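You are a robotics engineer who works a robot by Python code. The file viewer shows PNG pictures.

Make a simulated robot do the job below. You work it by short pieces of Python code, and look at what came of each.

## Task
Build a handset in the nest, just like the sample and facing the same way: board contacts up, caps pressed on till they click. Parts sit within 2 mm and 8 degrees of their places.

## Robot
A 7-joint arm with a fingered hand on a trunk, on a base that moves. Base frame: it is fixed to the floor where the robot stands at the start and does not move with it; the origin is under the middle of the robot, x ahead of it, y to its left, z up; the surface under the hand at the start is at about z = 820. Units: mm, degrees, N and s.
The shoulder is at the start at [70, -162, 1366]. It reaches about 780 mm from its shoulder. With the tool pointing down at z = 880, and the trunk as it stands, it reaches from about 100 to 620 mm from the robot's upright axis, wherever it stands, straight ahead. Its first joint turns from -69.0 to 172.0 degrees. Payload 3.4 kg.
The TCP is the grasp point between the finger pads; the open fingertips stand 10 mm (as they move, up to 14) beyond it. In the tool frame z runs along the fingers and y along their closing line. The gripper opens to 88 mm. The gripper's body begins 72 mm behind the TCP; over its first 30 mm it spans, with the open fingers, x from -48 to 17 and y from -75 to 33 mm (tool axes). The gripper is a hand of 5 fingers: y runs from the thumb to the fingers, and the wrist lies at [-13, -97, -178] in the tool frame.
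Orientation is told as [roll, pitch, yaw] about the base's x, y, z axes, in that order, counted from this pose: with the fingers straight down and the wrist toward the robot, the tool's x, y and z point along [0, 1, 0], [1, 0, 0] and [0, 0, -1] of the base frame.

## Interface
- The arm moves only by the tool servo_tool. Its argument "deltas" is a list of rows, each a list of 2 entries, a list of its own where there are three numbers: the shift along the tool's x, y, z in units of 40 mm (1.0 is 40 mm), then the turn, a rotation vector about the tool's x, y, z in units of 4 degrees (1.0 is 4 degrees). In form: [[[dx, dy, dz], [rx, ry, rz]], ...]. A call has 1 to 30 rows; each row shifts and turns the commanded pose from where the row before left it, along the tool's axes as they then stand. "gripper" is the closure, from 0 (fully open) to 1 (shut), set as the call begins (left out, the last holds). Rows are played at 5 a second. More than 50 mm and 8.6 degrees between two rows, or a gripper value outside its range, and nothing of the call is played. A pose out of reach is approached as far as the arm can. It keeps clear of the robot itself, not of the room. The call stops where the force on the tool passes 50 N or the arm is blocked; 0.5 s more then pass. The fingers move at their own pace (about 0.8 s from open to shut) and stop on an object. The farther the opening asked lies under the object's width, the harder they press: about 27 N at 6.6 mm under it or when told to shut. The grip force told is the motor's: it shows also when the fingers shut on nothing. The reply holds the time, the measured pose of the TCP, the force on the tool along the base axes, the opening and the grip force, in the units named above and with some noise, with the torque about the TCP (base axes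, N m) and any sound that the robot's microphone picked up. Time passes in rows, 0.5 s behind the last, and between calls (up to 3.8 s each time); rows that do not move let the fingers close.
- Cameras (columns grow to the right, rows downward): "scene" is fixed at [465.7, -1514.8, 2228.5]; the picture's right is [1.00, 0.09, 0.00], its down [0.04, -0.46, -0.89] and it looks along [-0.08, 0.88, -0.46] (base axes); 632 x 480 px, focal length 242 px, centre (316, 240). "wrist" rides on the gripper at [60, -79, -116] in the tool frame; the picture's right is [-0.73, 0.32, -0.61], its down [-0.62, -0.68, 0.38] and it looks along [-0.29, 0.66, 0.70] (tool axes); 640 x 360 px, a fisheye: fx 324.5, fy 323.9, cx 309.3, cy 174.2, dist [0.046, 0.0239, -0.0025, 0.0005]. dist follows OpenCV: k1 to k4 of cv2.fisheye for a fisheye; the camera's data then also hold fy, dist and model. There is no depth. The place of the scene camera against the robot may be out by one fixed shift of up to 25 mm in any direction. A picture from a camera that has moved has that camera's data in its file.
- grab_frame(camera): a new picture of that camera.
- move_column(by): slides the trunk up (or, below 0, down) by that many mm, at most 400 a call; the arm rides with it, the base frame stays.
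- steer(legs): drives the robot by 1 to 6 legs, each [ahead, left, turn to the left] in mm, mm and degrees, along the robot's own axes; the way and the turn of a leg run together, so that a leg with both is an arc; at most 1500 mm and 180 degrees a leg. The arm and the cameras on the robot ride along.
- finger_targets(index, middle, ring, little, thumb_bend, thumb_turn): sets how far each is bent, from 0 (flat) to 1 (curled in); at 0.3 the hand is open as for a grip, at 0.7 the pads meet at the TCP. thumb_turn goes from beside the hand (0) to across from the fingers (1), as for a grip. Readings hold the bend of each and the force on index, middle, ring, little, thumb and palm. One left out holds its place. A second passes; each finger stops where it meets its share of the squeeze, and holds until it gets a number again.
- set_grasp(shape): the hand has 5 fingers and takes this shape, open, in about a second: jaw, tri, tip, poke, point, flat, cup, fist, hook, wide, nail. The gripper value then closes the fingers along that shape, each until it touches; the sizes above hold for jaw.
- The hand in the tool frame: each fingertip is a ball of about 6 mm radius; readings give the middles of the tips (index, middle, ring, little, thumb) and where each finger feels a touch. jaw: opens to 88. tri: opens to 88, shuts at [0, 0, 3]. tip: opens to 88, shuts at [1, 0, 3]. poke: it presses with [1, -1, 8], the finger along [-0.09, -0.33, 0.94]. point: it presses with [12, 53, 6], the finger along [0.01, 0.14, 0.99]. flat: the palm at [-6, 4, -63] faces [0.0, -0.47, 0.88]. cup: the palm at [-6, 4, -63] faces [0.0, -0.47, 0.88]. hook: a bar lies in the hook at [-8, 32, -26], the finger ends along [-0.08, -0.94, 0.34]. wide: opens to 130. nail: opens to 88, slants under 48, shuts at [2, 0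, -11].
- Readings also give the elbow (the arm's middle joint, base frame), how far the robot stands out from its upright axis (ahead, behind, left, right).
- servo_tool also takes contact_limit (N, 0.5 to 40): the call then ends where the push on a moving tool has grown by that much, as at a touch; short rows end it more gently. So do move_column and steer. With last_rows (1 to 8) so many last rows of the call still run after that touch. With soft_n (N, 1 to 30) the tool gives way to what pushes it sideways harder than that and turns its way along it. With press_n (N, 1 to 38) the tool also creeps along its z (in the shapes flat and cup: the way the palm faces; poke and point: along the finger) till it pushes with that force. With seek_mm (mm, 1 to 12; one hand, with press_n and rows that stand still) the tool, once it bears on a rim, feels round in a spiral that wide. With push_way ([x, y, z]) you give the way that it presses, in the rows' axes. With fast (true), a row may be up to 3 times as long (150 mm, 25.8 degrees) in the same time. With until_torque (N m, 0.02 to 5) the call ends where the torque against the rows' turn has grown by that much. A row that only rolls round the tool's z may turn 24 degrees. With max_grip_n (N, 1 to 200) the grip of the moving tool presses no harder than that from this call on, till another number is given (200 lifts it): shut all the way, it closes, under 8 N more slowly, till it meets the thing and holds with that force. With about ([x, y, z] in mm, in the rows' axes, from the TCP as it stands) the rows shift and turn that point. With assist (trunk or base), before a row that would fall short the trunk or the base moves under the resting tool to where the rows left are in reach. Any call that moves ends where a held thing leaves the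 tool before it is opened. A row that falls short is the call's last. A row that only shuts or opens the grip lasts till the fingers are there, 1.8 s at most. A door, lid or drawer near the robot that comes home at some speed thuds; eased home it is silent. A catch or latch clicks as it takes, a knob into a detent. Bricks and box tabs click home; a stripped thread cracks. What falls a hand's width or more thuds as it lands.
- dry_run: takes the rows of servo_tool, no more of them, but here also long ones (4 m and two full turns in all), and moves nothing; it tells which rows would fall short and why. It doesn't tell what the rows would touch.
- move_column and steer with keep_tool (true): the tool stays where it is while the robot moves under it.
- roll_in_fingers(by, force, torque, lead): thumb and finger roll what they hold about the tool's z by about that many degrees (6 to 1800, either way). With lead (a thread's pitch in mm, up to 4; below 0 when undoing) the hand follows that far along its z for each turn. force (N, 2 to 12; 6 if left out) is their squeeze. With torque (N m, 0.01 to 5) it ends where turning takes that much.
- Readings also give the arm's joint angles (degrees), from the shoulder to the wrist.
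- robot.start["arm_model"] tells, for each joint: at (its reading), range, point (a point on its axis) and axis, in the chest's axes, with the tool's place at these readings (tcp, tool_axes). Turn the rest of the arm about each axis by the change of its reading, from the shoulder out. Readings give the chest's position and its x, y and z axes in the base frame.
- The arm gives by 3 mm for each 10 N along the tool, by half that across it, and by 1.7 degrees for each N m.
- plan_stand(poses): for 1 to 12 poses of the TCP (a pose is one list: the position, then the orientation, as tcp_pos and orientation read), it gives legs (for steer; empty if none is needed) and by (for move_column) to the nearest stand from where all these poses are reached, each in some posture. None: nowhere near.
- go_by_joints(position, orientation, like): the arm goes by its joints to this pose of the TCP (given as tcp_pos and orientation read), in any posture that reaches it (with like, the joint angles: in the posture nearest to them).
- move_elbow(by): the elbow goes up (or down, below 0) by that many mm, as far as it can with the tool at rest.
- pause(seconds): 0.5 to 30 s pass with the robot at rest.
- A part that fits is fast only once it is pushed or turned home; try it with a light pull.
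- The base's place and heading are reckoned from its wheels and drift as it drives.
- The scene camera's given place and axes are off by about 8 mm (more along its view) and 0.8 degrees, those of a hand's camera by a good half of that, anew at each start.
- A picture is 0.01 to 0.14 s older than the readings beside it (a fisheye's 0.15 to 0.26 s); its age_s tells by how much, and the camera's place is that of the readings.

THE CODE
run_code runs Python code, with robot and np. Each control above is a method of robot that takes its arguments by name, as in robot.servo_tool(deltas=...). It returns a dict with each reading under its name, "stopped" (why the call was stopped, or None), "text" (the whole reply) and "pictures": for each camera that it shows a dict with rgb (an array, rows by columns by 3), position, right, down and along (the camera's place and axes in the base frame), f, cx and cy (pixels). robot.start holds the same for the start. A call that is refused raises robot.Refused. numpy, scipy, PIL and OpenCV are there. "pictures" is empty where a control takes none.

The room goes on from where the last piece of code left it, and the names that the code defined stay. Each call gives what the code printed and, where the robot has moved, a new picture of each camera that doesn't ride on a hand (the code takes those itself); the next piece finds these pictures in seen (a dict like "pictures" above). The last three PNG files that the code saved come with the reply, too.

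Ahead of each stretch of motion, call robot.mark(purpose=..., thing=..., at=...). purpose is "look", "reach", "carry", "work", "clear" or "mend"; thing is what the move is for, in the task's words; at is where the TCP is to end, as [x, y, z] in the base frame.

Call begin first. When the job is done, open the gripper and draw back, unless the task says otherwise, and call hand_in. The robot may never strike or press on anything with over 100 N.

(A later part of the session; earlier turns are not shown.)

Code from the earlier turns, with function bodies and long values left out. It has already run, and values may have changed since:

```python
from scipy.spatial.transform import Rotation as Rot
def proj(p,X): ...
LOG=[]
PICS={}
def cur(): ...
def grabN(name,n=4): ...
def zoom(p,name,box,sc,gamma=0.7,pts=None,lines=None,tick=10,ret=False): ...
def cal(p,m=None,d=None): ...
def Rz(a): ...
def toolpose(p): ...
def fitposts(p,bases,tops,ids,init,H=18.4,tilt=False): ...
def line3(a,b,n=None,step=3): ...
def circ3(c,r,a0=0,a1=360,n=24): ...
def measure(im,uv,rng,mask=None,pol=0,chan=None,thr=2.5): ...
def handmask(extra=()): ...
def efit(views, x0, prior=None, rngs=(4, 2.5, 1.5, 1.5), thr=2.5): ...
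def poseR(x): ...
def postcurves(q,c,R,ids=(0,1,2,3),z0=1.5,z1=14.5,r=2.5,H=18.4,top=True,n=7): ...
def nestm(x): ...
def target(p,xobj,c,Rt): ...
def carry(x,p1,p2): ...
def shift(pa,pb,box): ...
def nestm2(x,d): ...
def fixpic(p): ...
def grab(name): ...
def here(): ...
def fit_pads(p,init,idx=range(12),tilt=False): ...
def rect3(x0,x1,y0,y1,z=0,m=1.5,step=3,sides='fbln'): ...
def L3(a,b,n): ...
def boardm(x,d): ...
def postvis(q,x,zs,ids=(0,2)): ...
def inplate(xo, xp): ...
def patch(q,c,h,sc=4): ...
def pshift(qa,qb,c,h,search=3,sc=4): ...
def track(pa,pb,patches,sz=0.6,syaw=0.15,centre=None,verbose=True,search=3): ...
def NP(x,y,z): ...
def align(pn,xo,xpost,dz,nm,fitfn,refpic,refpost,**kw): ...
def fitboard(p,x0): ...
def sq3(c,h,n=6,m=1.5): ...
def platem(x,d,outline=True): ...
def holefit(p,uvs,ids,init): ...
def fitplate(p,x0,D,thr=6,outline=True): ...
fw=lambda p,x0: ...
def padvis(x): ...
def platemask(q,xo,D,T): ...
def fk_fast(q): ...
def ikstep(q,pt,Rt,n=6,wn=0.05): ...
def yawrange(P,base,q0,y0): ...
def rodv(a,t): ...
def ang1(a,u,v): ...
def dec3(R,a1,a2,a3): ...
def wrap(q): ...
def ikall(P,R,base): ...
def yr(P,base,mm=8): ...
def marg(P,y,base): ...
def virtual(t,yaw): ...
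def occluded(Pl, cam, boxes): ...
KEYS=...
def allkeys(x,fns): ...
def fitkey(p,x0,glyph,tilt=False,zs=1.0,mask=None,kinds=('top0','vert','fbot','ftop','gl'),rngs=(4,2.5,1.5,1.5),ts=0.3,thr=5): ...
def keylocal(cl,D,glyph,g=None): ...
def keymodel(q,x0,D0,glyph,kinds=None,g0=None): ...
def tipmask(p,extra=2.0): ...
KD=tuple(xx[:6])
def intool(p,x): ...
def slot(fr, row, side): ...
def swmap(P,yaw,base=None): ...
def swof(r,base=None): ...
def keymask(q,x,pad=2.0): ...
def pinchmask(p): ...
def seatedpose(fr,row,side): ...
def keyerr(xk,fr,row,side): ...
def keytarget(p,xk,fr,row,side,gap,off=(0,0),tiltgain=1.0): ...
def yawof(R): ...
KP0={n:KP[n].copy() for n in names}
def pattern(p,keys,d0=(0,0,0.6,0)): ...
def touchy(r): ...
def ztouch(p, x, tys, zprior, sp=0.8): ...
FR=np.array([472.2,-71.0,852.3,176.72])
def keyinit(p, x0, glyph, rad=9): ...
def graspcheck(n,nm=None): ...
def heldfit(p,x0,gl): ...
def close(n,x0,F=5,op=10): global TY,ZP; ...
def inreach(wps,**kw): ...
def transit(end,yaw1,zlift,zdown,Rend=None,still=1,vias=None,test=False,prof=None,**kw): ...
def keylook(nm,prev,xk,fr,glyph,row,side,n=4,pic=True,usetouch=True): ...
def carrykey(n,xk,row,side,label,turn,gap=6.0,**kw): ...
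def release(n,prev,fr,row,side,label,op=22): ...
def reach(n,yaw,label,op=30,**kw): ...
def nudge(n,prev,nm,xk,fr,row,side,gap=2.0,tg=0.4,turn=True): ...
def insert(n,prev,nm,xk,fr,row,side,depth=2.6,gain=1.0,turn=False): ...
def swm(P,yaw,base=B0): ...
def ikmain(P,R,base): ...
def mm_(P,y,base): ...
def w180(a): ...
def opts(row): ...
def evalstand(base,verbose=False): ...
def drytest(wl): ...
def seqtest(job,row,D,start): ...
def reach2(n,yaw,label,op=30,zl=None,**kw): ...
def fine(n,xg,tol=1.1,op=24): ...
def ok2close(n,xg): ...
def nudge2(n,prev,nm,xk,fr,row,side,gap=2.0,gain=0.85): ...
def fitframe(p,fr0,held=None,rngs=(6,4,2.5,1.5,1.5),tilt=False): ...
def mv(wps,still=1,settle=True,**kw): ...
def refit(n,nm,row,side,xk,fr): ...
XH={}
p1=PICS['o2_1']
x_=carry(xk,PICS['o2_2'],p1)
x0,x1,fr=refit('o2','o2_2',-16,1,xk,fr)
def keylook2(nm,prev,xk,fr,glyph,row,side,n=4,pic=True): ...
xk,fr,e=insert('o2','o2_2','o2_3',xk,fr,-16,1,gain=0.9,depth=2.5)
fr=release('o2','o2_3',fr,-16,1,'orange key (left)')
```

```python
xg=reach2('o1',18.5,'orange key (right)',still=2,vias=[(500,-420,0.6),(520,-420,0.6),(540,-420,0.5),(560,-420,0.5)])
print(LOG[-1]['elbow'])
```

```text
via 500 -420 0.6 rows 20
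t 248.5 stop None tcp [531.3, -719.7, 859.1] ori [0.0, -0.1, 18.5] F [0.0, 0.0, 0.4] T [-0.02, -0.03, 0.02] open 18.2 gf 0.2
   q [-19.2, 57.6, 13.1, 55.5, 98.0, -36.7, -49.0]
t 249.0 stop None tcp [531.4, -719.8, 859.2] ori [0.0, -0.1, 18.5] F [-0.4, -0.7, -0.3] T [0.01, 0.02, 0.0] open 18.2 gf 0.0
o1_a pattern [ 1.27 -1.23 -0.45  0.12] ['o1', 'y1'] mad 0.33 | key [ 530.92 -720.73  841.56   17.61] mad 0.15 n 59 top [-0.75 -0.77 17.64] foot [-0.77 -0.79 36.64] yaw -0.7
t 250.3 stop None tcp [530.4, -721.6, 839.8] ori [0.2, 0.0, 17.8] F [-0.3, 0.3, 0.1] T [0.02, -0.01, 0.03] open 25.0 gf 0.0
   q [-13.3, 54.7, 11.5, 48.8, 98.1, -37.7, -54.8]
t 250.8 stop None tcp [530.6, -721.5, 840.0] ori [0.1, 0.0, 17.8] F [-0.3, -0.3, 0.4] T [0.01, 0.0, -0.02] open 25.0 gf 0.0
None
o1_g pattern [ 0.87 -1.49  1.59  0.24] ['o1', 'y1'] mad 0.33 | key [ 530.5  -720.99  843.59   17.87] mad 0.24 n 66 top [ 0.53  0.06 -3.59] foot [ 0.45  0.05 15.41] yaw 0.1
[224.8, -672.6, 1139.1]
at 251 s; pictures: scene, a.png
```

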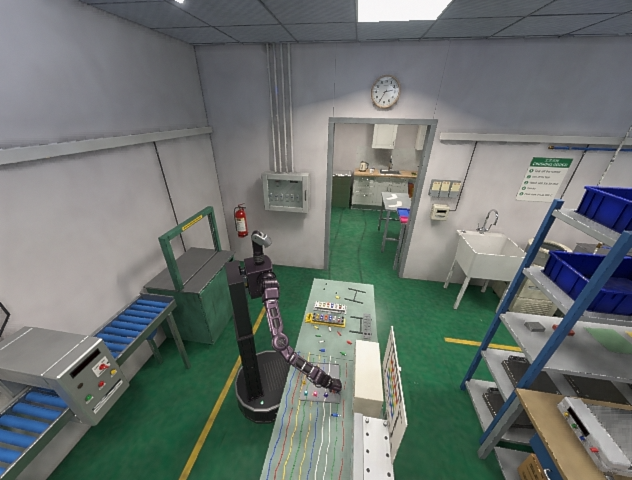

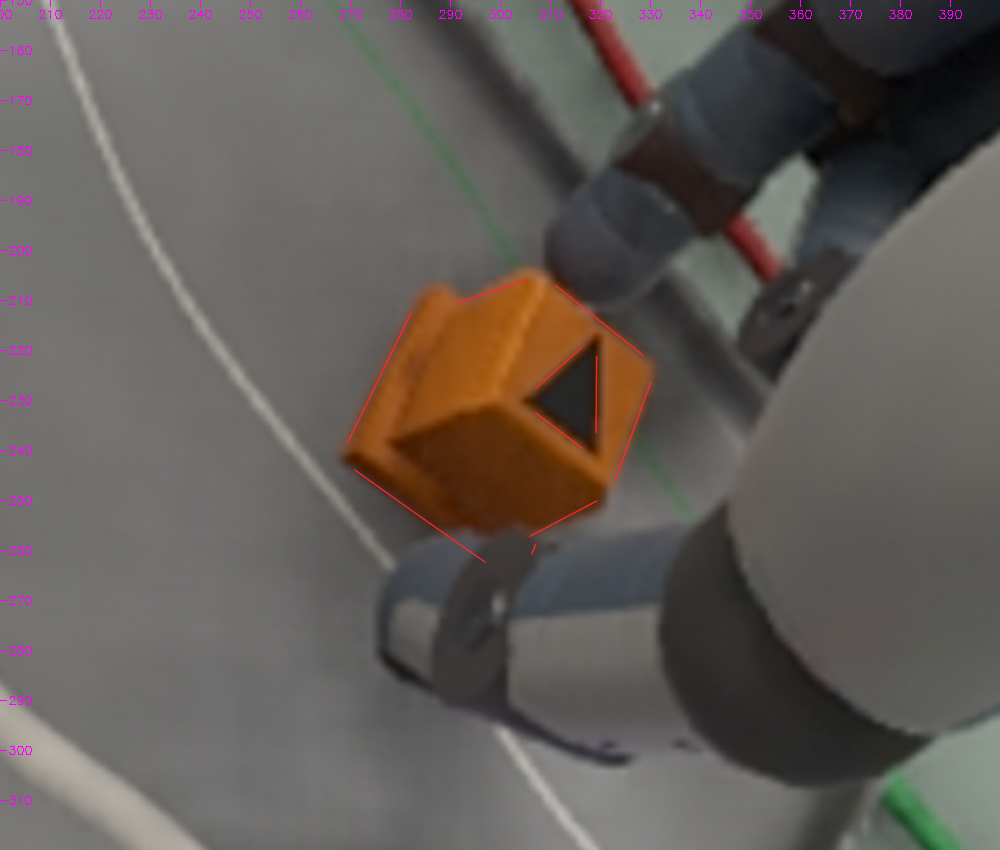

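```python
xk=close('o1',xg)
```

```text
t 252.2 stop None tcp [530.6, -721.6, 840.1] ori [0.1, 0.0, 17.8] F [-0.4, -0.1, -0.5] T [0.0, 0.01, 0.03] open 11.3 gf 4.8
[0.9, 11.8, 4.2] [-0.7, -13.1, 1.8] [[1.2, 6.9, 4.2], None, None, None, [-0.9, -9.3, 2.4]] [4.6, 0.1, 0.0, 0.0, 4.5, 0.1]
  z by touch -4.70 prior -3.89 -> -4.38
mad 0.10 n 58 top [ 1.21 -0.51 -4.38] foot [ 1.26 -1.22 14.61] yaw 2.6
at 252 s; pictures: scene, b.png
```

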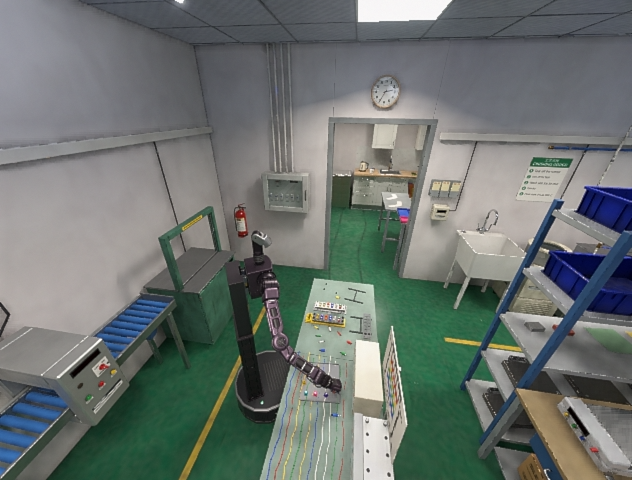

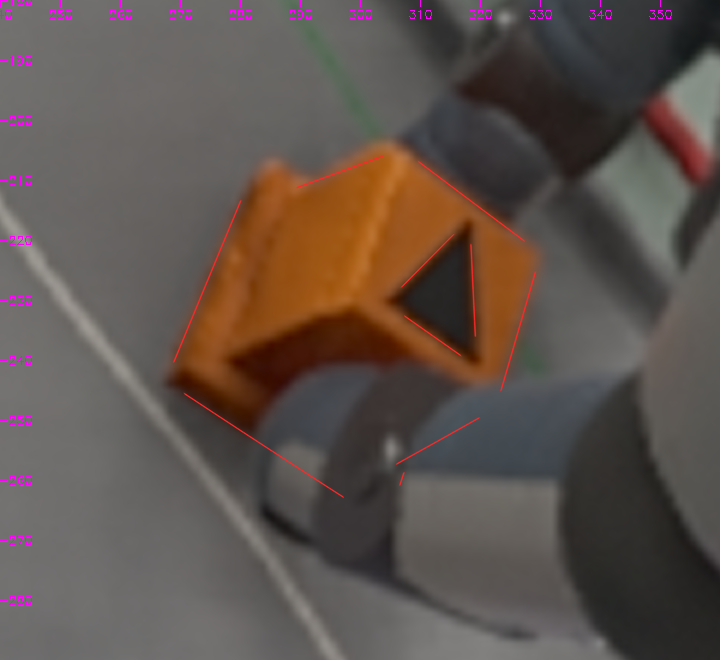

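```python
xk,fr,e=carrykey('o1',xk,-16,-1,'orange key (right)',-3.3,gap=7.5,vias=[(500,-420,0.4),(520,-420,0.3),(540,-420,0.4),(560,-420,0.5),(560,-420,0.3)])
XH['o1']=xk.copy()
print(LOG[-1]['elbow'])
```

```text
via 500 -420 0.4 rows 24
t 258.4 stop None tcp [455.8, -83.8, 870.2] ori [-0.2, 0.3, -5.8] F [0.0, 1.3, -0.3] T [-0.02, -0.01, -0.01] open 11.0 gf 4.5
   q [70.8, 3.6, -118.7, 68.0, 43.9, -71.8, 122.8]
t 259.0 stop None tcp [455.9, -83.8, 870.2] ori [-0.2, 0.3, -5.8] F [-0.4, -0.4, -0.4] T [-0.02, 0.02, -0.02] open 11.0 gf 5.4
  z by touch -4.08 prior -4.38 -> -4.30
o1_1 key mad 0.19 n 57 top [ 2.31 -0.66 -4.3 ] foot [ 2.48 -1.61 14.68] yaw 0.9 | frame [471.76 -72.04 852.05 176.86] mad 0.14 n 102 
   ERR [-0.79  2.38  3.47] yaw -1.6 tilt [ 3.2 -0.4] [[1.1, 6.9, 3.3], None, None, None, [0.6, -9.0, 2.0]] [4.6, 0.0, 0.1, 0.0, 4.5, 0.0]
[368.4, -301.4, 1200.4]
at 259 s; pictures: scene, a.png
```

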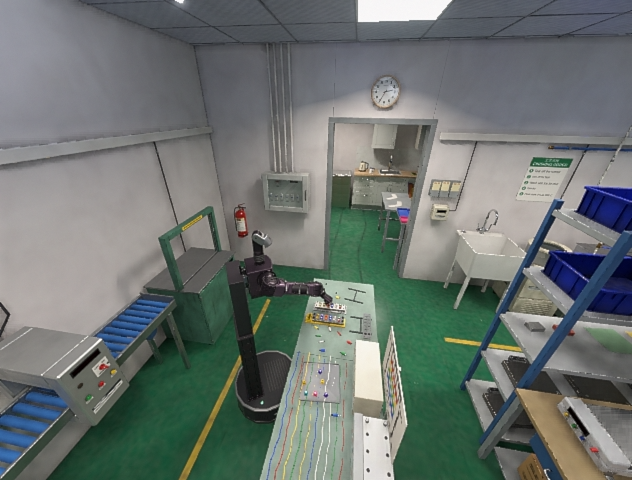

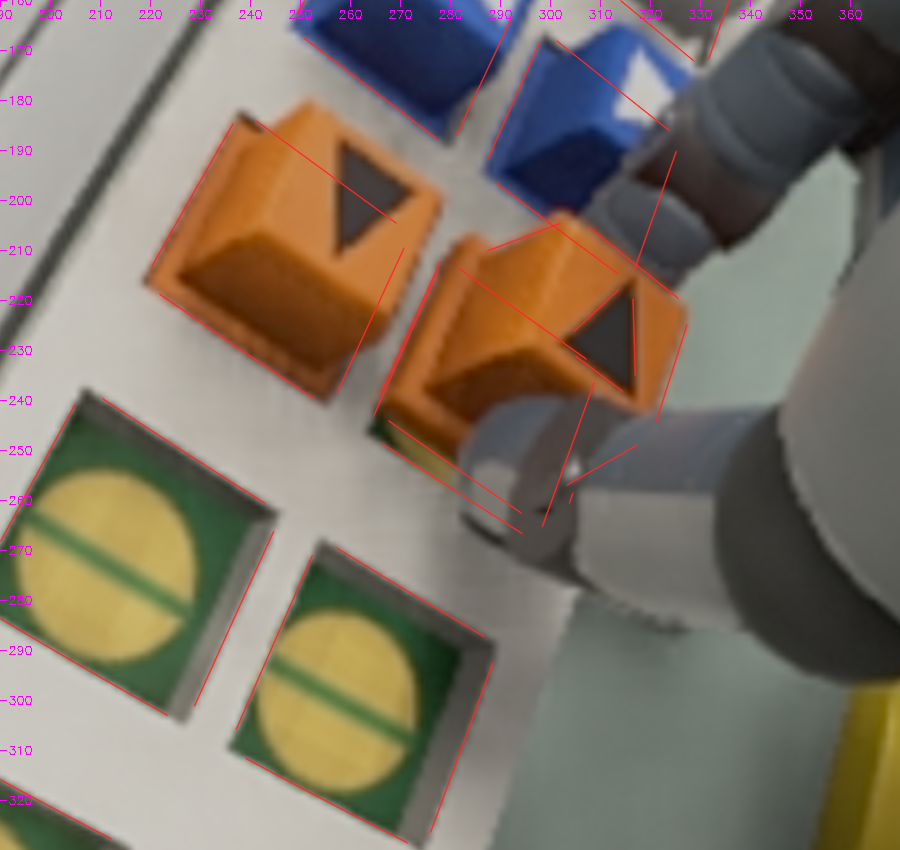

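```python
def nudge3(n,prev,nm,xk,fr,row,side,gap=2.2,gain=0.9,yg=0.8,tg=0.0):
    p=PICS[prev];t,R=toolpose(p);e,dy,tl=keyerr(xk,fr,row,side)
    foot=xk[:3]-poseR(xk)[:,2]*19
    Rk=poseR(xk);ax=np.cross(Rk[:,2],[0,0,1.])
    D=Rz(-dy*yg)@Rot.from_rotvec(ax*tg).as_matrix()
    f2=foot-Rz(fr[3]-180)@[e[0]*gain,e[1]*gain,e[2]-gap]
    r=mv([(f2+D@(t-foot),D@R)],v=4,acc=3,vend=2,still=1)
    return keylook2(nm,prev,xk,fr,KEYS[n][3],row,side)
xk,fr,e=nudge3('o1','o1_1','o1_2',xk,fr,-16,-1,gap=2.3,gain=0.9)
```

```text
t 259.6 stop None tcp [458.2, -84.9, 869.2] ori [-0.2, 0.4, -4.6] F [0.8, 0.1, -0.9] T [-0.03, 0.0, 0.0] open 11.0 gf 5.0
   q [70.9, 4.1, -118.9, 68.4, 43.4, -71.0, 122.2]
t 260.1 stop None tcp [458.0, -85.0, 869.0] ori [-0.2, 0.4, -4.6] F [0.3, 0.1, -0.2] T [0.01, 0.0, 0.01] open 11.0 gf 4.8
o1_2 top moved [0. 0.] yaw 0.1 mad 0.12 | frame [472.74 -71.65 852.11 176.76] mad 0.10 n 103 
   ERR [0.4  0.81 2.22] yaw -0.6 tilt [ 3.2 -0.4] [[1.2, 7.4, 3.4], None, None, None, [1.0, -8.7, 2.0]] [4.5, 0.0, 0.0, 0.0, 4.6, 0.0]
at 260 s; pictures: scene, a.png
```

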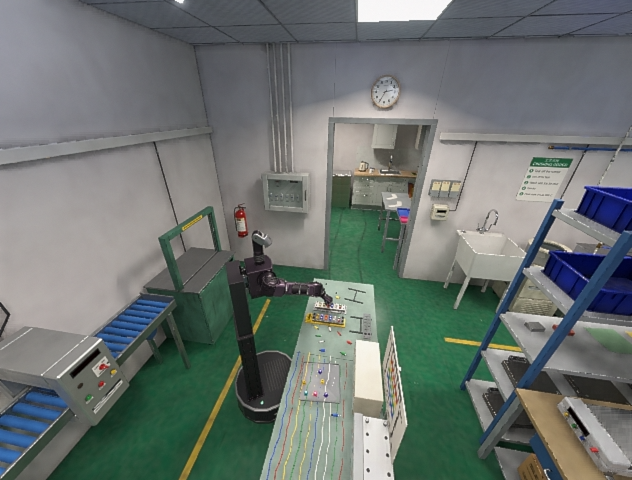

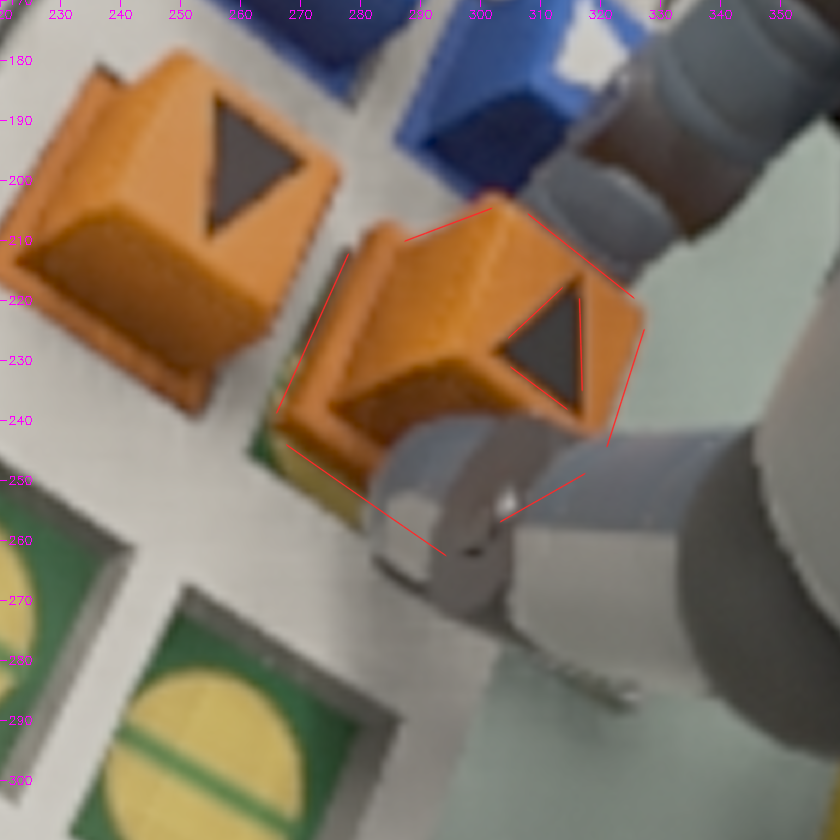

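```python
xk,fr,e=insert('o1','o1_2','o1_3',xk,fr,-16,-1,gain=0.8,depth=2.5)
```

```text
t 261.3 stop None tcp [457.4, -85.9, 864.6] ori [-0.2, 0.4, -4.6] F [0.1, -0.3, 0.2] T [0.0, 0.0, -0.01] open 11.4 gf 5.4
   q [70.2, 4.0, -119.1, 67.8, 43.0, -70.6, 122.3]
t 261.8 stop None tcp [457.4, -85.9, 864.7] ori [-0.2, 0.4, -4.7] F [-0.5, 0.5, 0.1] T [0.01, -0.01, 0.01] open 11.2 gf 5.1
o1_3 top moved [ 0.28 -0.01] yaw 0.9 mad 0.18 | frame [472.65 -71.33 852.61 176.82] mad 0.13 n 99 
   ERR [ 0.2  -0.4  -2.57] yaw -0.6 tilt [ 3.3 -0.5] [[1.1, 7.5, 3.6], None, None, None, [0.9, -8.5, 2.1]] [3.6, 0.0, 0.0, 0.1, 3.6, 0.0]
at 262 s; pictures: scene, a.png
```

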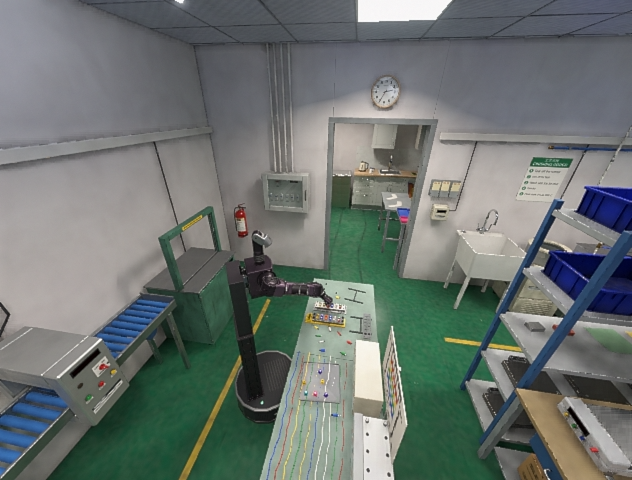

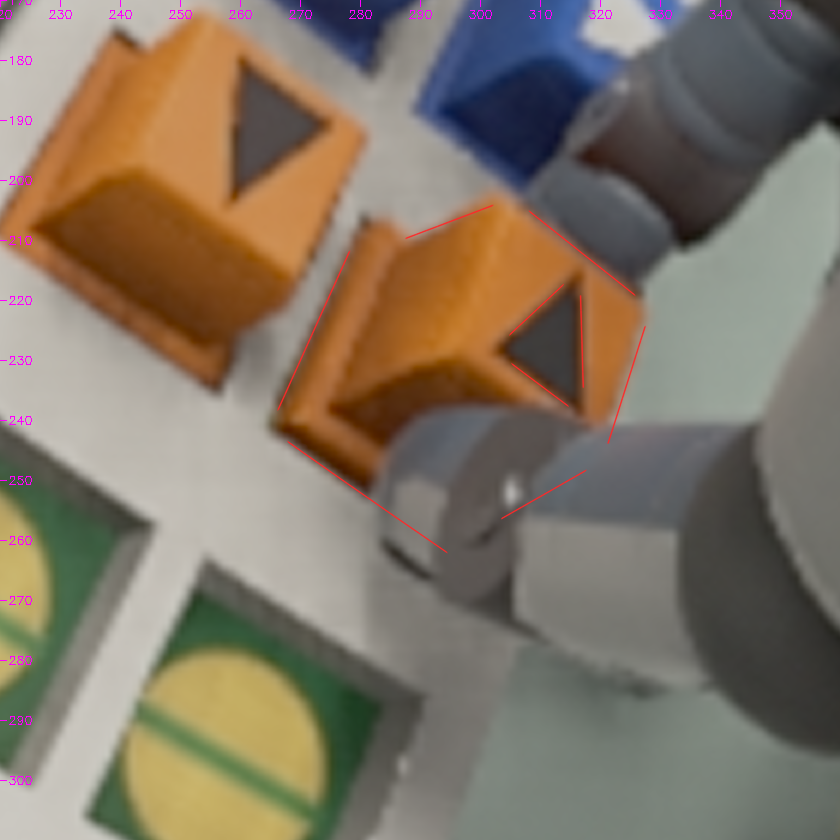

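```python
fr=release('o1','o1_3',fr,-16,-1,'orange key (right)')
def seqtest(job,row,D,start,vx=560,f=0.5):
    wl=[start];y0=start[1];out=[]
    for n,s,pk,py in job:
        K=KP0[n];S=slot(FR,row,s)
        wl+=[([vx,-420,915-D],y0+(pk-y0)*f),([K[0],K[1],905-D],pk),([K[0],K[1],839-D],pk),([K[0],K[1],900-D],pk),([vx,-420,915-D],py+(pk-py)*f),([S[0],S[1],920-D],py),([S[0],S[1],863-D],py),([S[0],S[1],912-D],py)]
        y0=py
    return drytest(wl)
S=slot(FR,-16,-1)
for row in (-48,):
    for job in opts(row):
        if max(abs(j[2]) for j in job)>140: continue
        for vx in (450,520):
            r=seqtest(job,row,0,([S[0],S[1],912],-3.3),vx)
            print(row,vx,[(a,b,float(c),d) for a,b,c,d in job],r[0][:100])
```

```text
t 264.0 stop None tcp [456.1, -86.3, 864.3] ori [-0.2, 0.3, -4.7] F [-1.1, 0.9, 0.4] T [0.02, -0.03, 0.02] open 21.0 gf 0.1
seated? [-0.42 -0.06 -0.  ] yaw 2.6 mad 0.38 n 47 [0.3, 16.8, 4.2] [-0.4, -16.5, 2.0] [[0.8, 25.0, -1.0], None, None, None, None]
-48 450 [('p1', 1, -130.7, -3.3), ('p2', -1, 136.1, -3.3)] would fall short: row 4, 5, 6, 7, 8, 9, 16, 17, 18, 19, 20 (row 4: joint 6, 7 at its end (1 is at th
-48 520 [('p1', 1, -130.7, -3.3), ('p2', -1, 136.1, -3.3)] would fall short: row 5, 6, 7, 8, 17, 18, 19, 20 (row 5: joint 6, 7 at its end (1 is at the shoulder
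-48 450 [('p1', 1, -40.7, 86.7), ('p2', -1, 136.1, -3.3)] would fall short: row 13, 14, 15, 16, 17, 18, 19, 20, 21 (row 13: joint 6 at its end (1 is at the sh
-48 520 [('p1', 1, -40.7, 86.7), ('p2', -1, 136.1, -3.3)] would fall short: row 13, 14, 15, 16 (row 13: joint 3, 6 at its end (1 is at the shoulder); short by
-48 450 [('p2', -1, 136.1, -3.3), ('p1', 1, -130.7, -3.3)] would fall short: row 4, 5, 6, 7, 8, 16, 17, 18, 19, 20, 21 (row 4: joint 3 at its end (1 is at the 
-48 520 [('p2', -1, 136.1, -3.3), ('p1', 1, -130.7, -3.3)] would fall short: row 5, 6, 7, 8, 10, 11, 12, 13, 14, 15, 16, 17, 18, 19, 20, 21, 22, 23, 24, 25 (ro
-48 450 [('p2', -1, -133.9, 86.7), ('p1', 1, -130.7, -3.3)] would fall short: row 3, 21, 22, 23, 24, 25, 26 (row 3: joint 6, 7 at its end (1 is at the shoulder)
-48 520 [('p2', -1, -133.9, 86.7), ('p1', 1, -130.7, -3.3)] would fall short: row 21, 22, 23, 24 (row 21: joint 6, 7 at its end (1 is at the shoulder); short by
-48 450 [('p2', 1, -43.9, -3.3), ('p1', -1, 49.3, -3.3)] every row is in reach
-48 520 [('p2', 1, -43.9, -3.3), ('p1', -1, 49.3, -3.3)] every row is in reach
-48 450 [('p2', 1, 46.1, 86.7), ('p1', -1, 49.3, -3.3)] would fall short: row 14, 15, 16, 17 (row 14: the arm can't take that pose from this posture; short 
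-48 520 [('p2', 1, 46.1, 86.7), ('p1', -1, 49.3, -3.3)] would fall short: row 3, 14 (row 3: the arm can't take that pose from this posture; short by 174.0 m
-48 450 [('p1', -1, 49.3, -3.3), ('p2', 1, -43.9, -3.3)] every row is in reach
-48 520 [('p1', -1, 49.3, -3.3), ('p2', 1, -43.9, -3.3)] every row is in reach
-48 450 [('p1', -1, 139.3, 86.7), ('p2', 1, -43.9, -3.3)] every row is in reach
-48 520 [('p1', -1, 139.3, 86.7), ('p2', 1, -43.9, -3.3)] every row is in reach
at 264 s; pictures: scene, b.png
```

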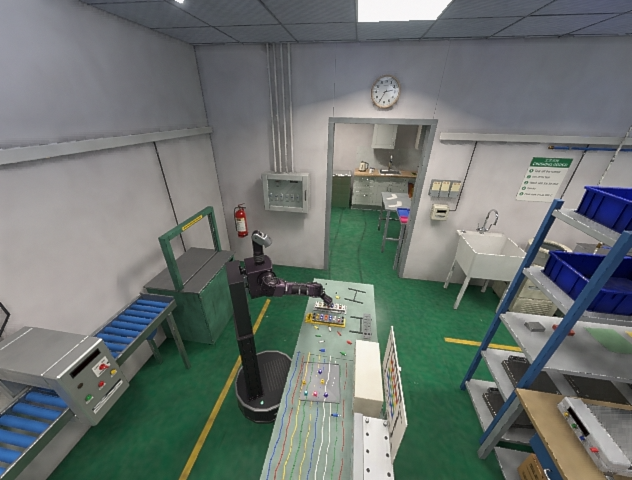

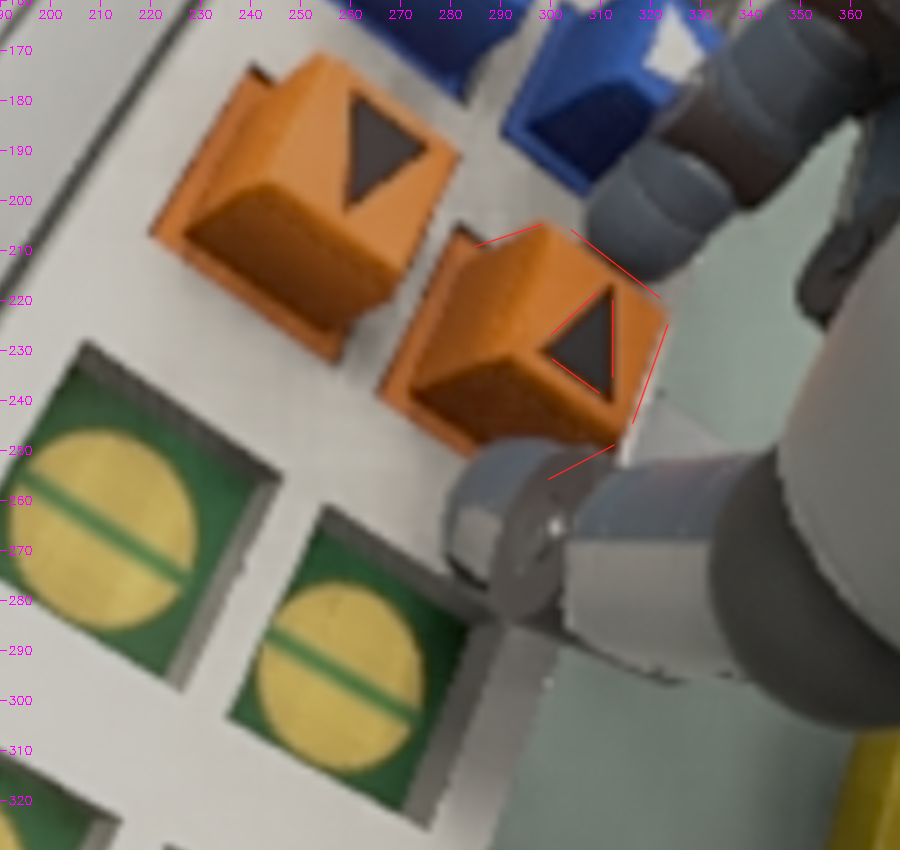

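```python
xg=reach2('p2',-43.9,'purple key (left)',still=2,vias=[(480,-420,0.5),(520,-420,0.6),(540,-420,0.5),(560,-420,0.5)])
print(LOG[-1]['elbow'])
```

```text
via 480 -420 0.5 rows 20
t 269.4 stop None tcp [486.0, -747.7, 859.8] ori [0.0, -0.2, -43.9] F [0.0, -0.7, 0.0] T [0.02, -0.01, -0.02] open 24.7 gf 0.1
   q [61.2, 85.0, -127.6, 82.2, 19.0, -32.8, 137.9]
t 269.9 stop None tcp [486.3, -747.7, 860.0] ori [0.0, -0.2, -43.9] F [-0.2, -0.2, -0.2] T [0.0, 0.0, -0.01] open 24.7 gf 0.0
p2_a pattern [ 0.22 -1.63  0.12  0.06] ['p2', 'y1'] mad 0.23 | key [ 482.46 -748.92  842.12 -133.41] mad 0.17 n 55 top [-3.56 -1.98 17.87] foot [-3.58 -2.04 36.87] yaw 0.5
t 271.0 stop None tcp [482.6, -749.1, 840.1] ori [0.0, -0.2, -43.2] F [-0.3, -0.5, 0.6] T [0.05, 0.01, -0.04] open 31.5 gf 0.0
   q [48.1, 81.4, -118.2, 77.4, 15.2, -30.7, 143.3]
t 271.5 stop None tcp [483.0, -748.8, 840.4] ori [0.1, -0.2, -43.2] F [0.4, 0.0, 0.0] T [-0.03, 0.01, -0.01] open 31.5 gf 0.0
None
p2_g pattern [ 0.17 -0.94  1.51  0.23] ['p2', 'y1'] mad 0.26 | key [ 482.42 -748.27  843.51 -133.07] mad 0.20 n 63 top [-0.01 -0.77 -3.11] foot [-0.02 -0.83 15.89] yaw 0.2
[297.6, -682.7, 1261.5]
at 272 s; pictures: scene, a.png
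```

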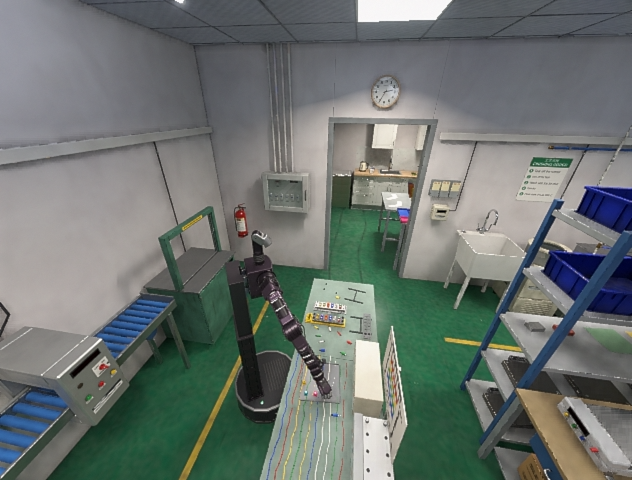

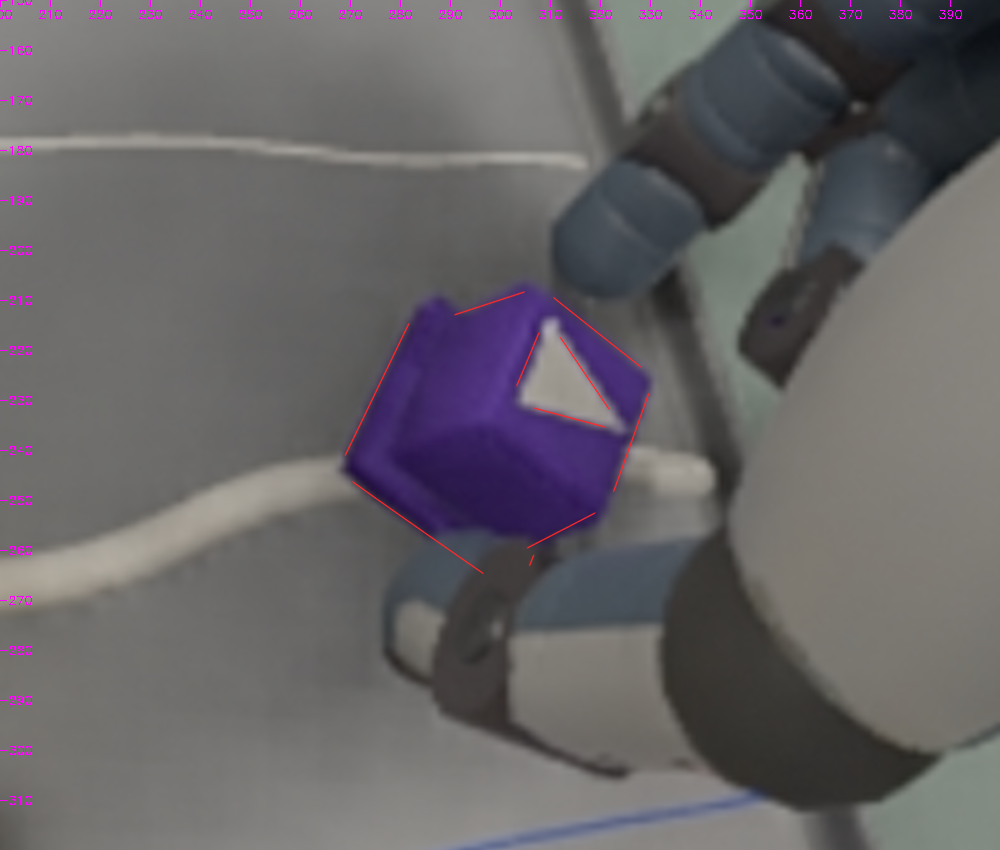

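```python
def heldok(n,xk):
    p=PICS[n+'_h'];t,R=toolpose(p);top=R.T@(xk[:3]-t);foot=R.T@(xk[:3]-poseR(xk)[:,2]*19-t)
    ff=p['r']['finger forces']
    return abs(top[0]-0.5)<1.6 and np.abs((top-foot)[:2]).max()<2.0 and -6.5<top[2]<-2 and ff[0]>2.5 and ff[4]>2.5
xk=close('p2',xg)
if heldok('p2',xk):
    xk,fr,e=carrykey('p2',xk,-48,1,'purple key (left)',-93.3,gap=8.0,vias=[(480,-420,0.5),(520,-420,0.4),(450,-420,0.5),(560,-420,0.5),(560,-420,0.3)])
    XH['p2']=xk.copy()
```

```text
t 273.5 stop None tcp [483.1, -748.8, 840.6] ori [0.1, -0.3, -43.2] F [0.8, -0.4, 0.4] T [0.0, -0.01, 0.05] open 13.6 gf 5.3
[1.0, 11.0, 2.8] [-0.1, -12.9, 1.8] [[1.3, 7.2, 3.2], None, None, None, [0.0, -7.5, 1.6]] [4.0, 0.0, 0.0, 0.1, 3.9, 0.0]
  z by touch -3.19 prior -3.41 -> -3.27
mad 0.19 n 60 top [ 0.1   0.33 -3.27] foot [ 0.74 -0.91 15.67] yaw 1.1
via 480 -420 0.5 rows 25
t 279.7 stop None tcp [422.6, -56.8, 875.1] ori [-0.1, 0.2, -4.1] F [-0.2, -0.2, 0.3] T [0.01, -0.04, -0.01] open 14.0 gf 4.9
   q [71.1, -1.5, -119.8, 67.8, 45.1, -73.9, 124.9]
t 280.2 stop None tcp [422.4, -56.5, 875.1] ori [-0.1, 0.2, -4.1] F [0.3, -0.3, -0.4] T [0.01, 0.01, -0.02] open 14.0 gf 4.9
  z by touch -3.35 prior -3.27 -> -3.29
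p2_1 key mad 0.16 n 60 top [ 0.56  0.04 -3.29] foot [ 1.19 -1.02 15.67] yaw 1.1 | frame [471.45 -71.56 852.31 176.67] mad 0.11 n 72 
   ERR [-2.89  0.9   7.13] yaw 0.2 tilt [ 3.3 -2. ] [[0.4, 7.5, 2.2], None, None, None, [0.2, -8.5, 2.0]] [3.8, 0.0, 0.0, 0.1, 3.8, 0.1]
at 280 s; pictures: scene, b.png, a.png
```

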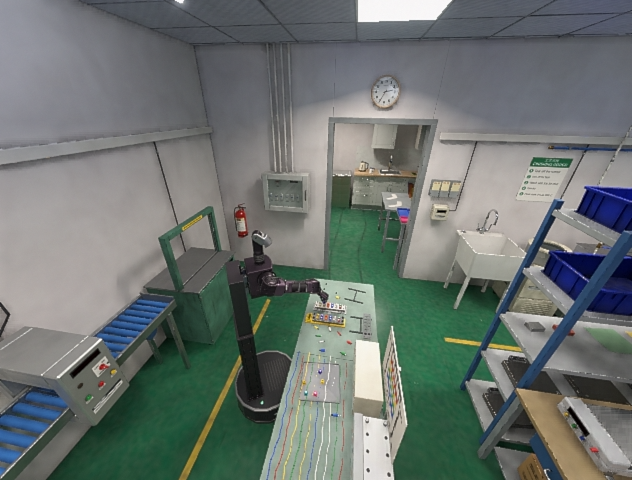

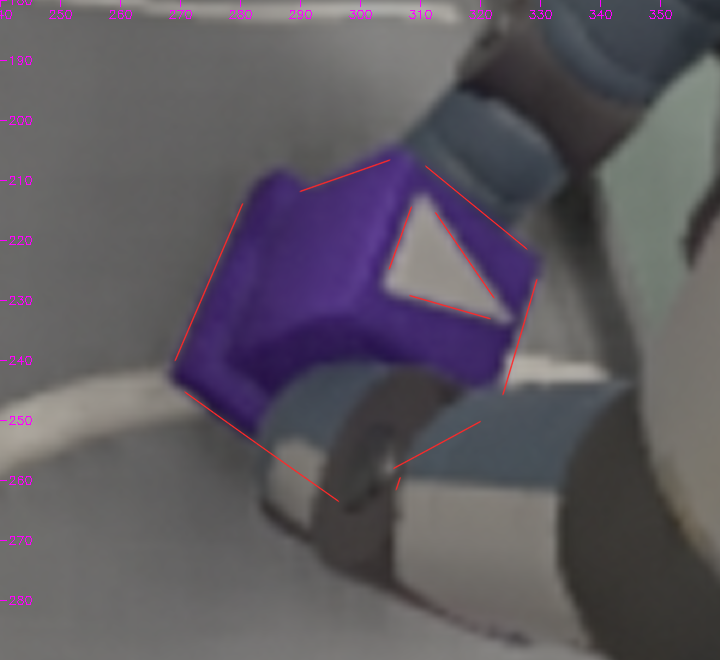

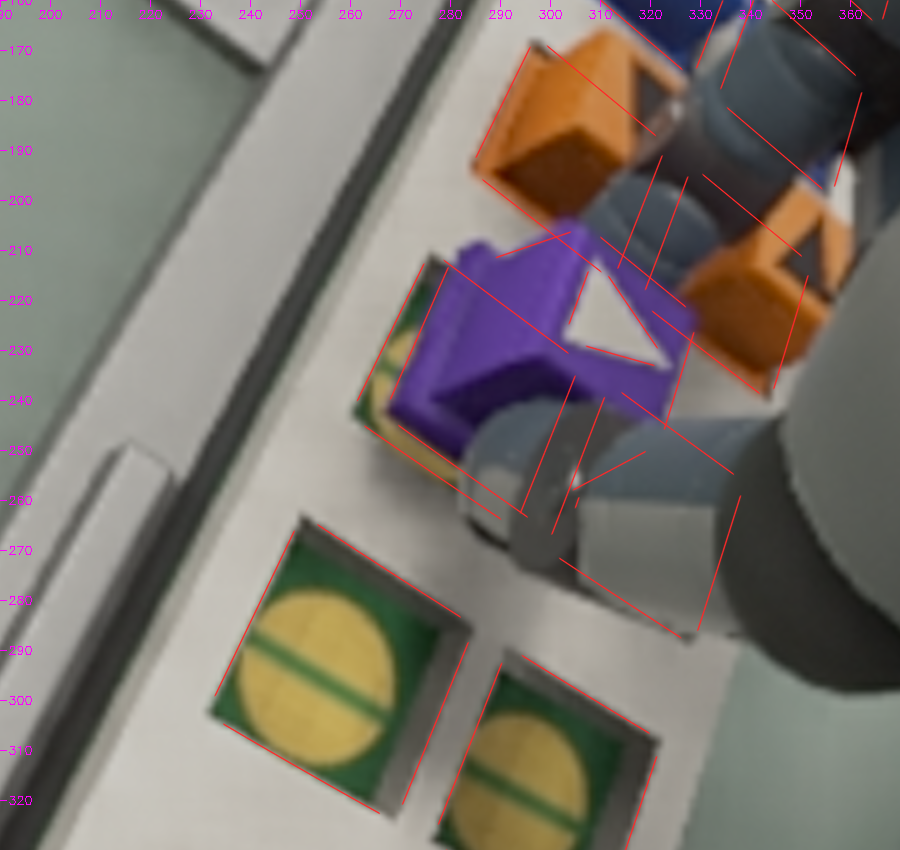

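```python
xk,fr,e=nudge3('p2','p2_1','p2_2',xk,fr,-48,1,gap=2.3,gain=0.92,yg=0)
```

```text
t 281.1 stop None tcp [425.9, -58.5, 870.1] ori [-0.1, 0.2, -4.1] F [0.6, -1.0, -0.3] T [-0.01, 0.02, 0.0] open 14.0 gf 5.4
   q [70.4, -1.5, -119.9, 66.5, 44.9, -73.0, 124.4]
t 281.6 stop None tcp [425.7, -58.4, 870.1] ori [-0.1, 0.2, -4.1] F [-0.1, -0.1, -0.8] T [0.03, 0.02, -0.02] open 14.6 gf 4.9
p2_2 top moved [-0.01 -0.01] yaw 0.1 mad 0.17 | frame [471.91 -72.35 851.78 176.8 ] mad 0.14 n 72 
   ERR [0.03 0.06 2.65] yaw 0.0 tilt [ 3.3 -2. ] [[1.4, 7.7, 2.8], None, None, None, [1.1, -7.9, 2.2]] [3.9, 0.1, 0.1, 0.0, 3.8, 0.1]
at 282 s; pictures: scene, a.png
```

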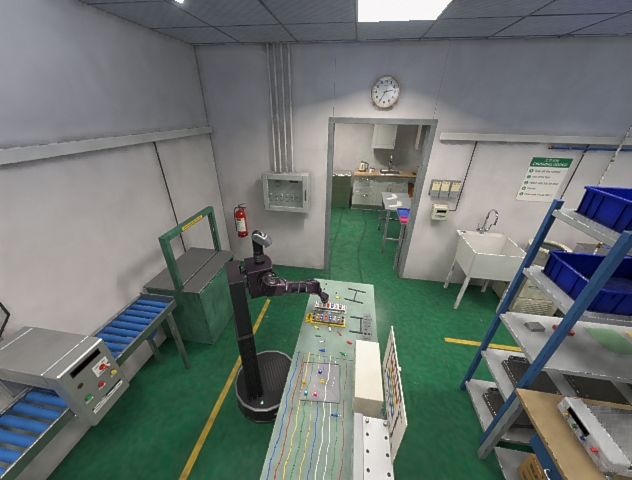

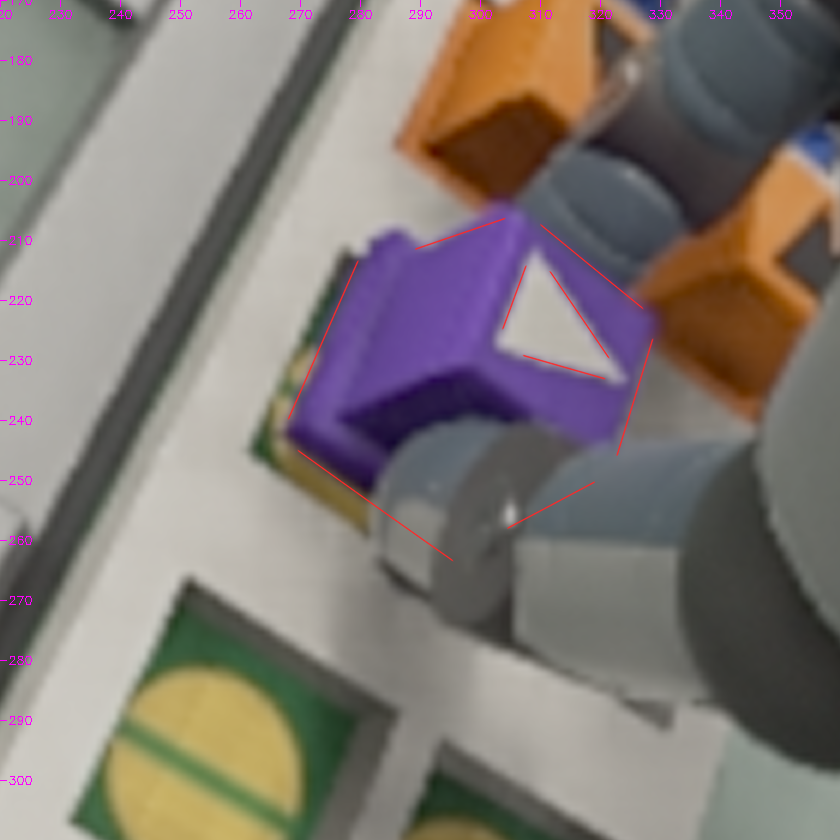

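```python
xk,fr,e=insert('p2','p2_2','p2_3',xk,fr,-48,1,gain=0.8,depth=2.6)
```

```text
t 282.8 stop None tcp [425.3, -56.7, 866.3] ori [-0.1, 0.2, -4.1] F [-0.7, 0.4, -0.3] T [-0.02, -0.01, -0.04] open 13.5 gf 5.4
   q [69.7, -1.9, -120.0, 65.3, 44.6, -72.5, 124.1]
t 283.3 stop None tcp [425.3, -56.6, 866.5] ori [-0.1, 0.2, -4.1] F [0.3, -0.4, -0.2] T [0.03, -0.02, 0.02] open 13.4 gf 4.8
p2_3 top moved [-0.19  0.19] yaw -0.5 mad 0.19 | frame [471.54 -70.93 852.88 176.7 ] mad 0.08 n 59 
   ERR [-0.25  0.53 -2.05] yaw 0.1 tilt [ 3.3 -2. ] [[0.8, 7.4, 3.1], None, None, None, [0.1, -9.2, 1.4]] [3.8, 0.0, 0.0, 0.0, 3.8, 0.0]
at 283 s; pictures: scene, a.png
```

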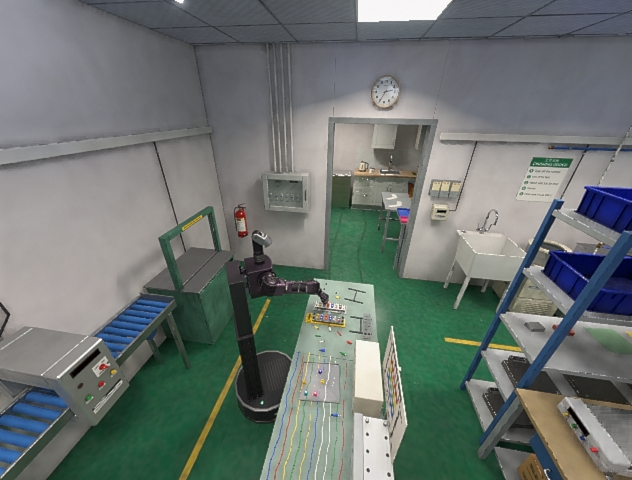

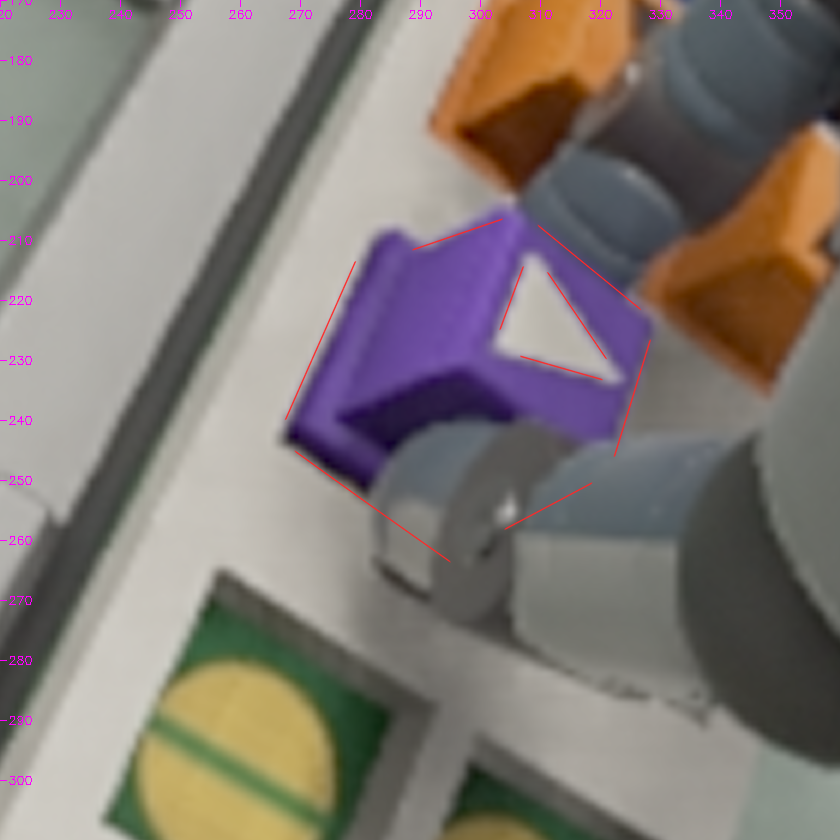

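```python
fr=release('p2','p2_3',fr,-48,1,'purple key (left)',op=21)
```

```text
t 284.9 stop None tcp [425.3, -56.6, 866.5] ori [-0.1, 0.2, -4.1] F [-0.6, -0.4, 0.1] T [-0.02, 0.0, -0.02] open 21.3 gf 0.1
seated? [-0.34  0.02 -0.  ] yaw 0.9 mad 0.41 n 45 [1.4, 15.3, 2.8] [-0.3, -17.2, 1.4] None
at 285 s; pictures: scene, b.png
```

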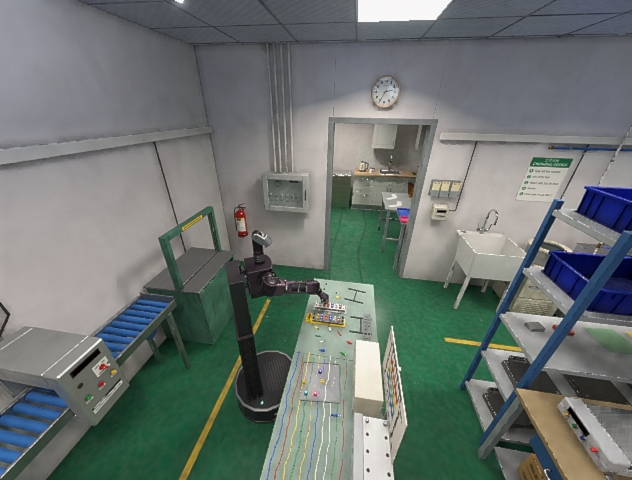

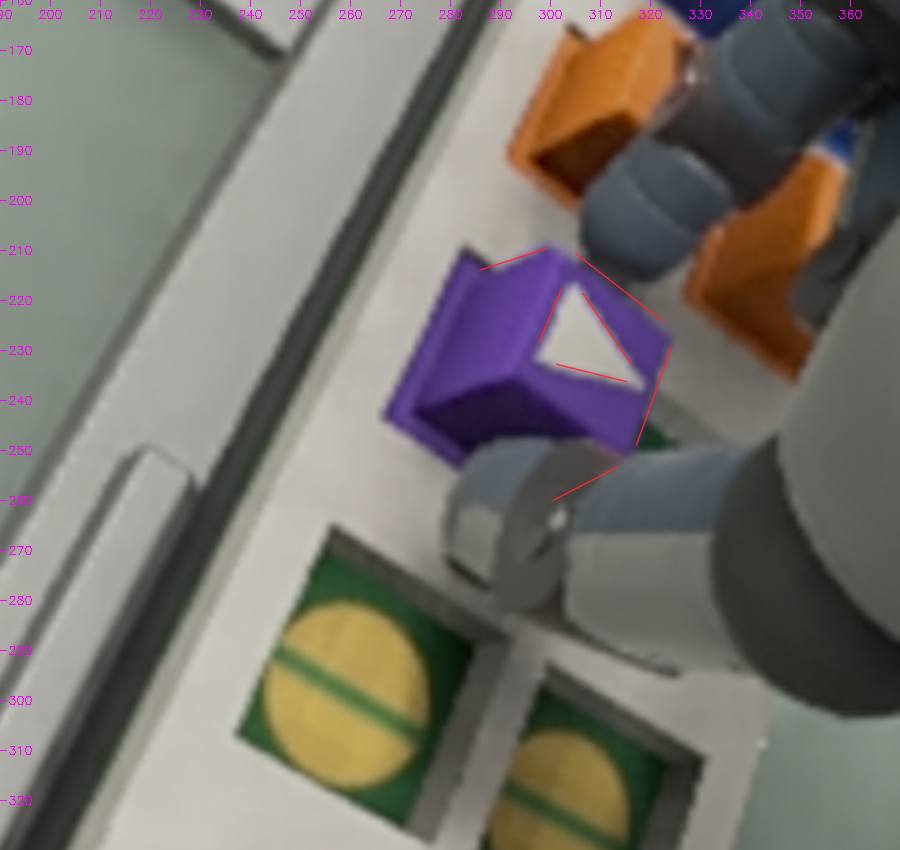

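```python
xg=reach2('p1',49.3,'purple key (right)',still=2,vias=[(450,-420,0.6),(480,-420,0.5),(520,-420,0.5),(540,-420,0.5),(560,-420,0.5)])
print(LOG[-1]['elbow'])
```

```text
via 450 -420 0.6 rows 18
t 289.7 stop None tcp [438.2, -616.8, 860.0] ori [-0.3, -0.1, 49.2] F [-0.8, -0.3, 0.9] T [0.01, -0.01, -0.01] open 21.2 gf 0.1
   q [62.0, 87.8, -130.6, 85.2, 42.7, 20.6, 30.3]
t 290.2 stop None tcp [438.1, -616.8, 860.0] ori [-0.1, -0.1, 49.1] F [0.1, 0.3, -0.4] T [0.0, -0.02, -0.01] open 21.2 gf 0.1
p1_a pattern [-0.55 -0.12  2.71 -0.16] ['y1', 'p1'] mad 0.23 | key [ 438.43 -615.55  844.7   138.22] mad 0.21 n 69 top [ 0.6   1.12 15.3 ] foot [ 0.63  1.06 34.3 ] yaw -0.8
t 291.4 stop None tcp [440.4, -614.8, 842.1] ori [0.0, -0.2, 48.6] F [0.6, 0.0, -0.6] T [-0.02, 0.0, -0.01] open 29.7 gf 0.0
   q [53.8, 84.5, -125.4, 82.2, 49.7, 22.5, 25.4]
t 291.9 stop None tcp [440.9, -614.5, 842.2] ori [-0.1, -0.2, 48.6] F [0.6, 0.3, -0.2] T [0.0, 0.03, -0.04] open 29.7 gf 0.0
None
p1_g pattern [ 1.97  0.3   1.2  -0.22] ['p1'] mad 0.17 | key [ 440.94 -615.15  843.2   138.82] mad 0.17 n 66 top [-0.47 -0.46 -1.  ] foot [-0.44 -0.53 18.  ] yaw 0.2
[285.6, -692.7, 1265.2]
at 292 s; pictures: scene, a.png
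```

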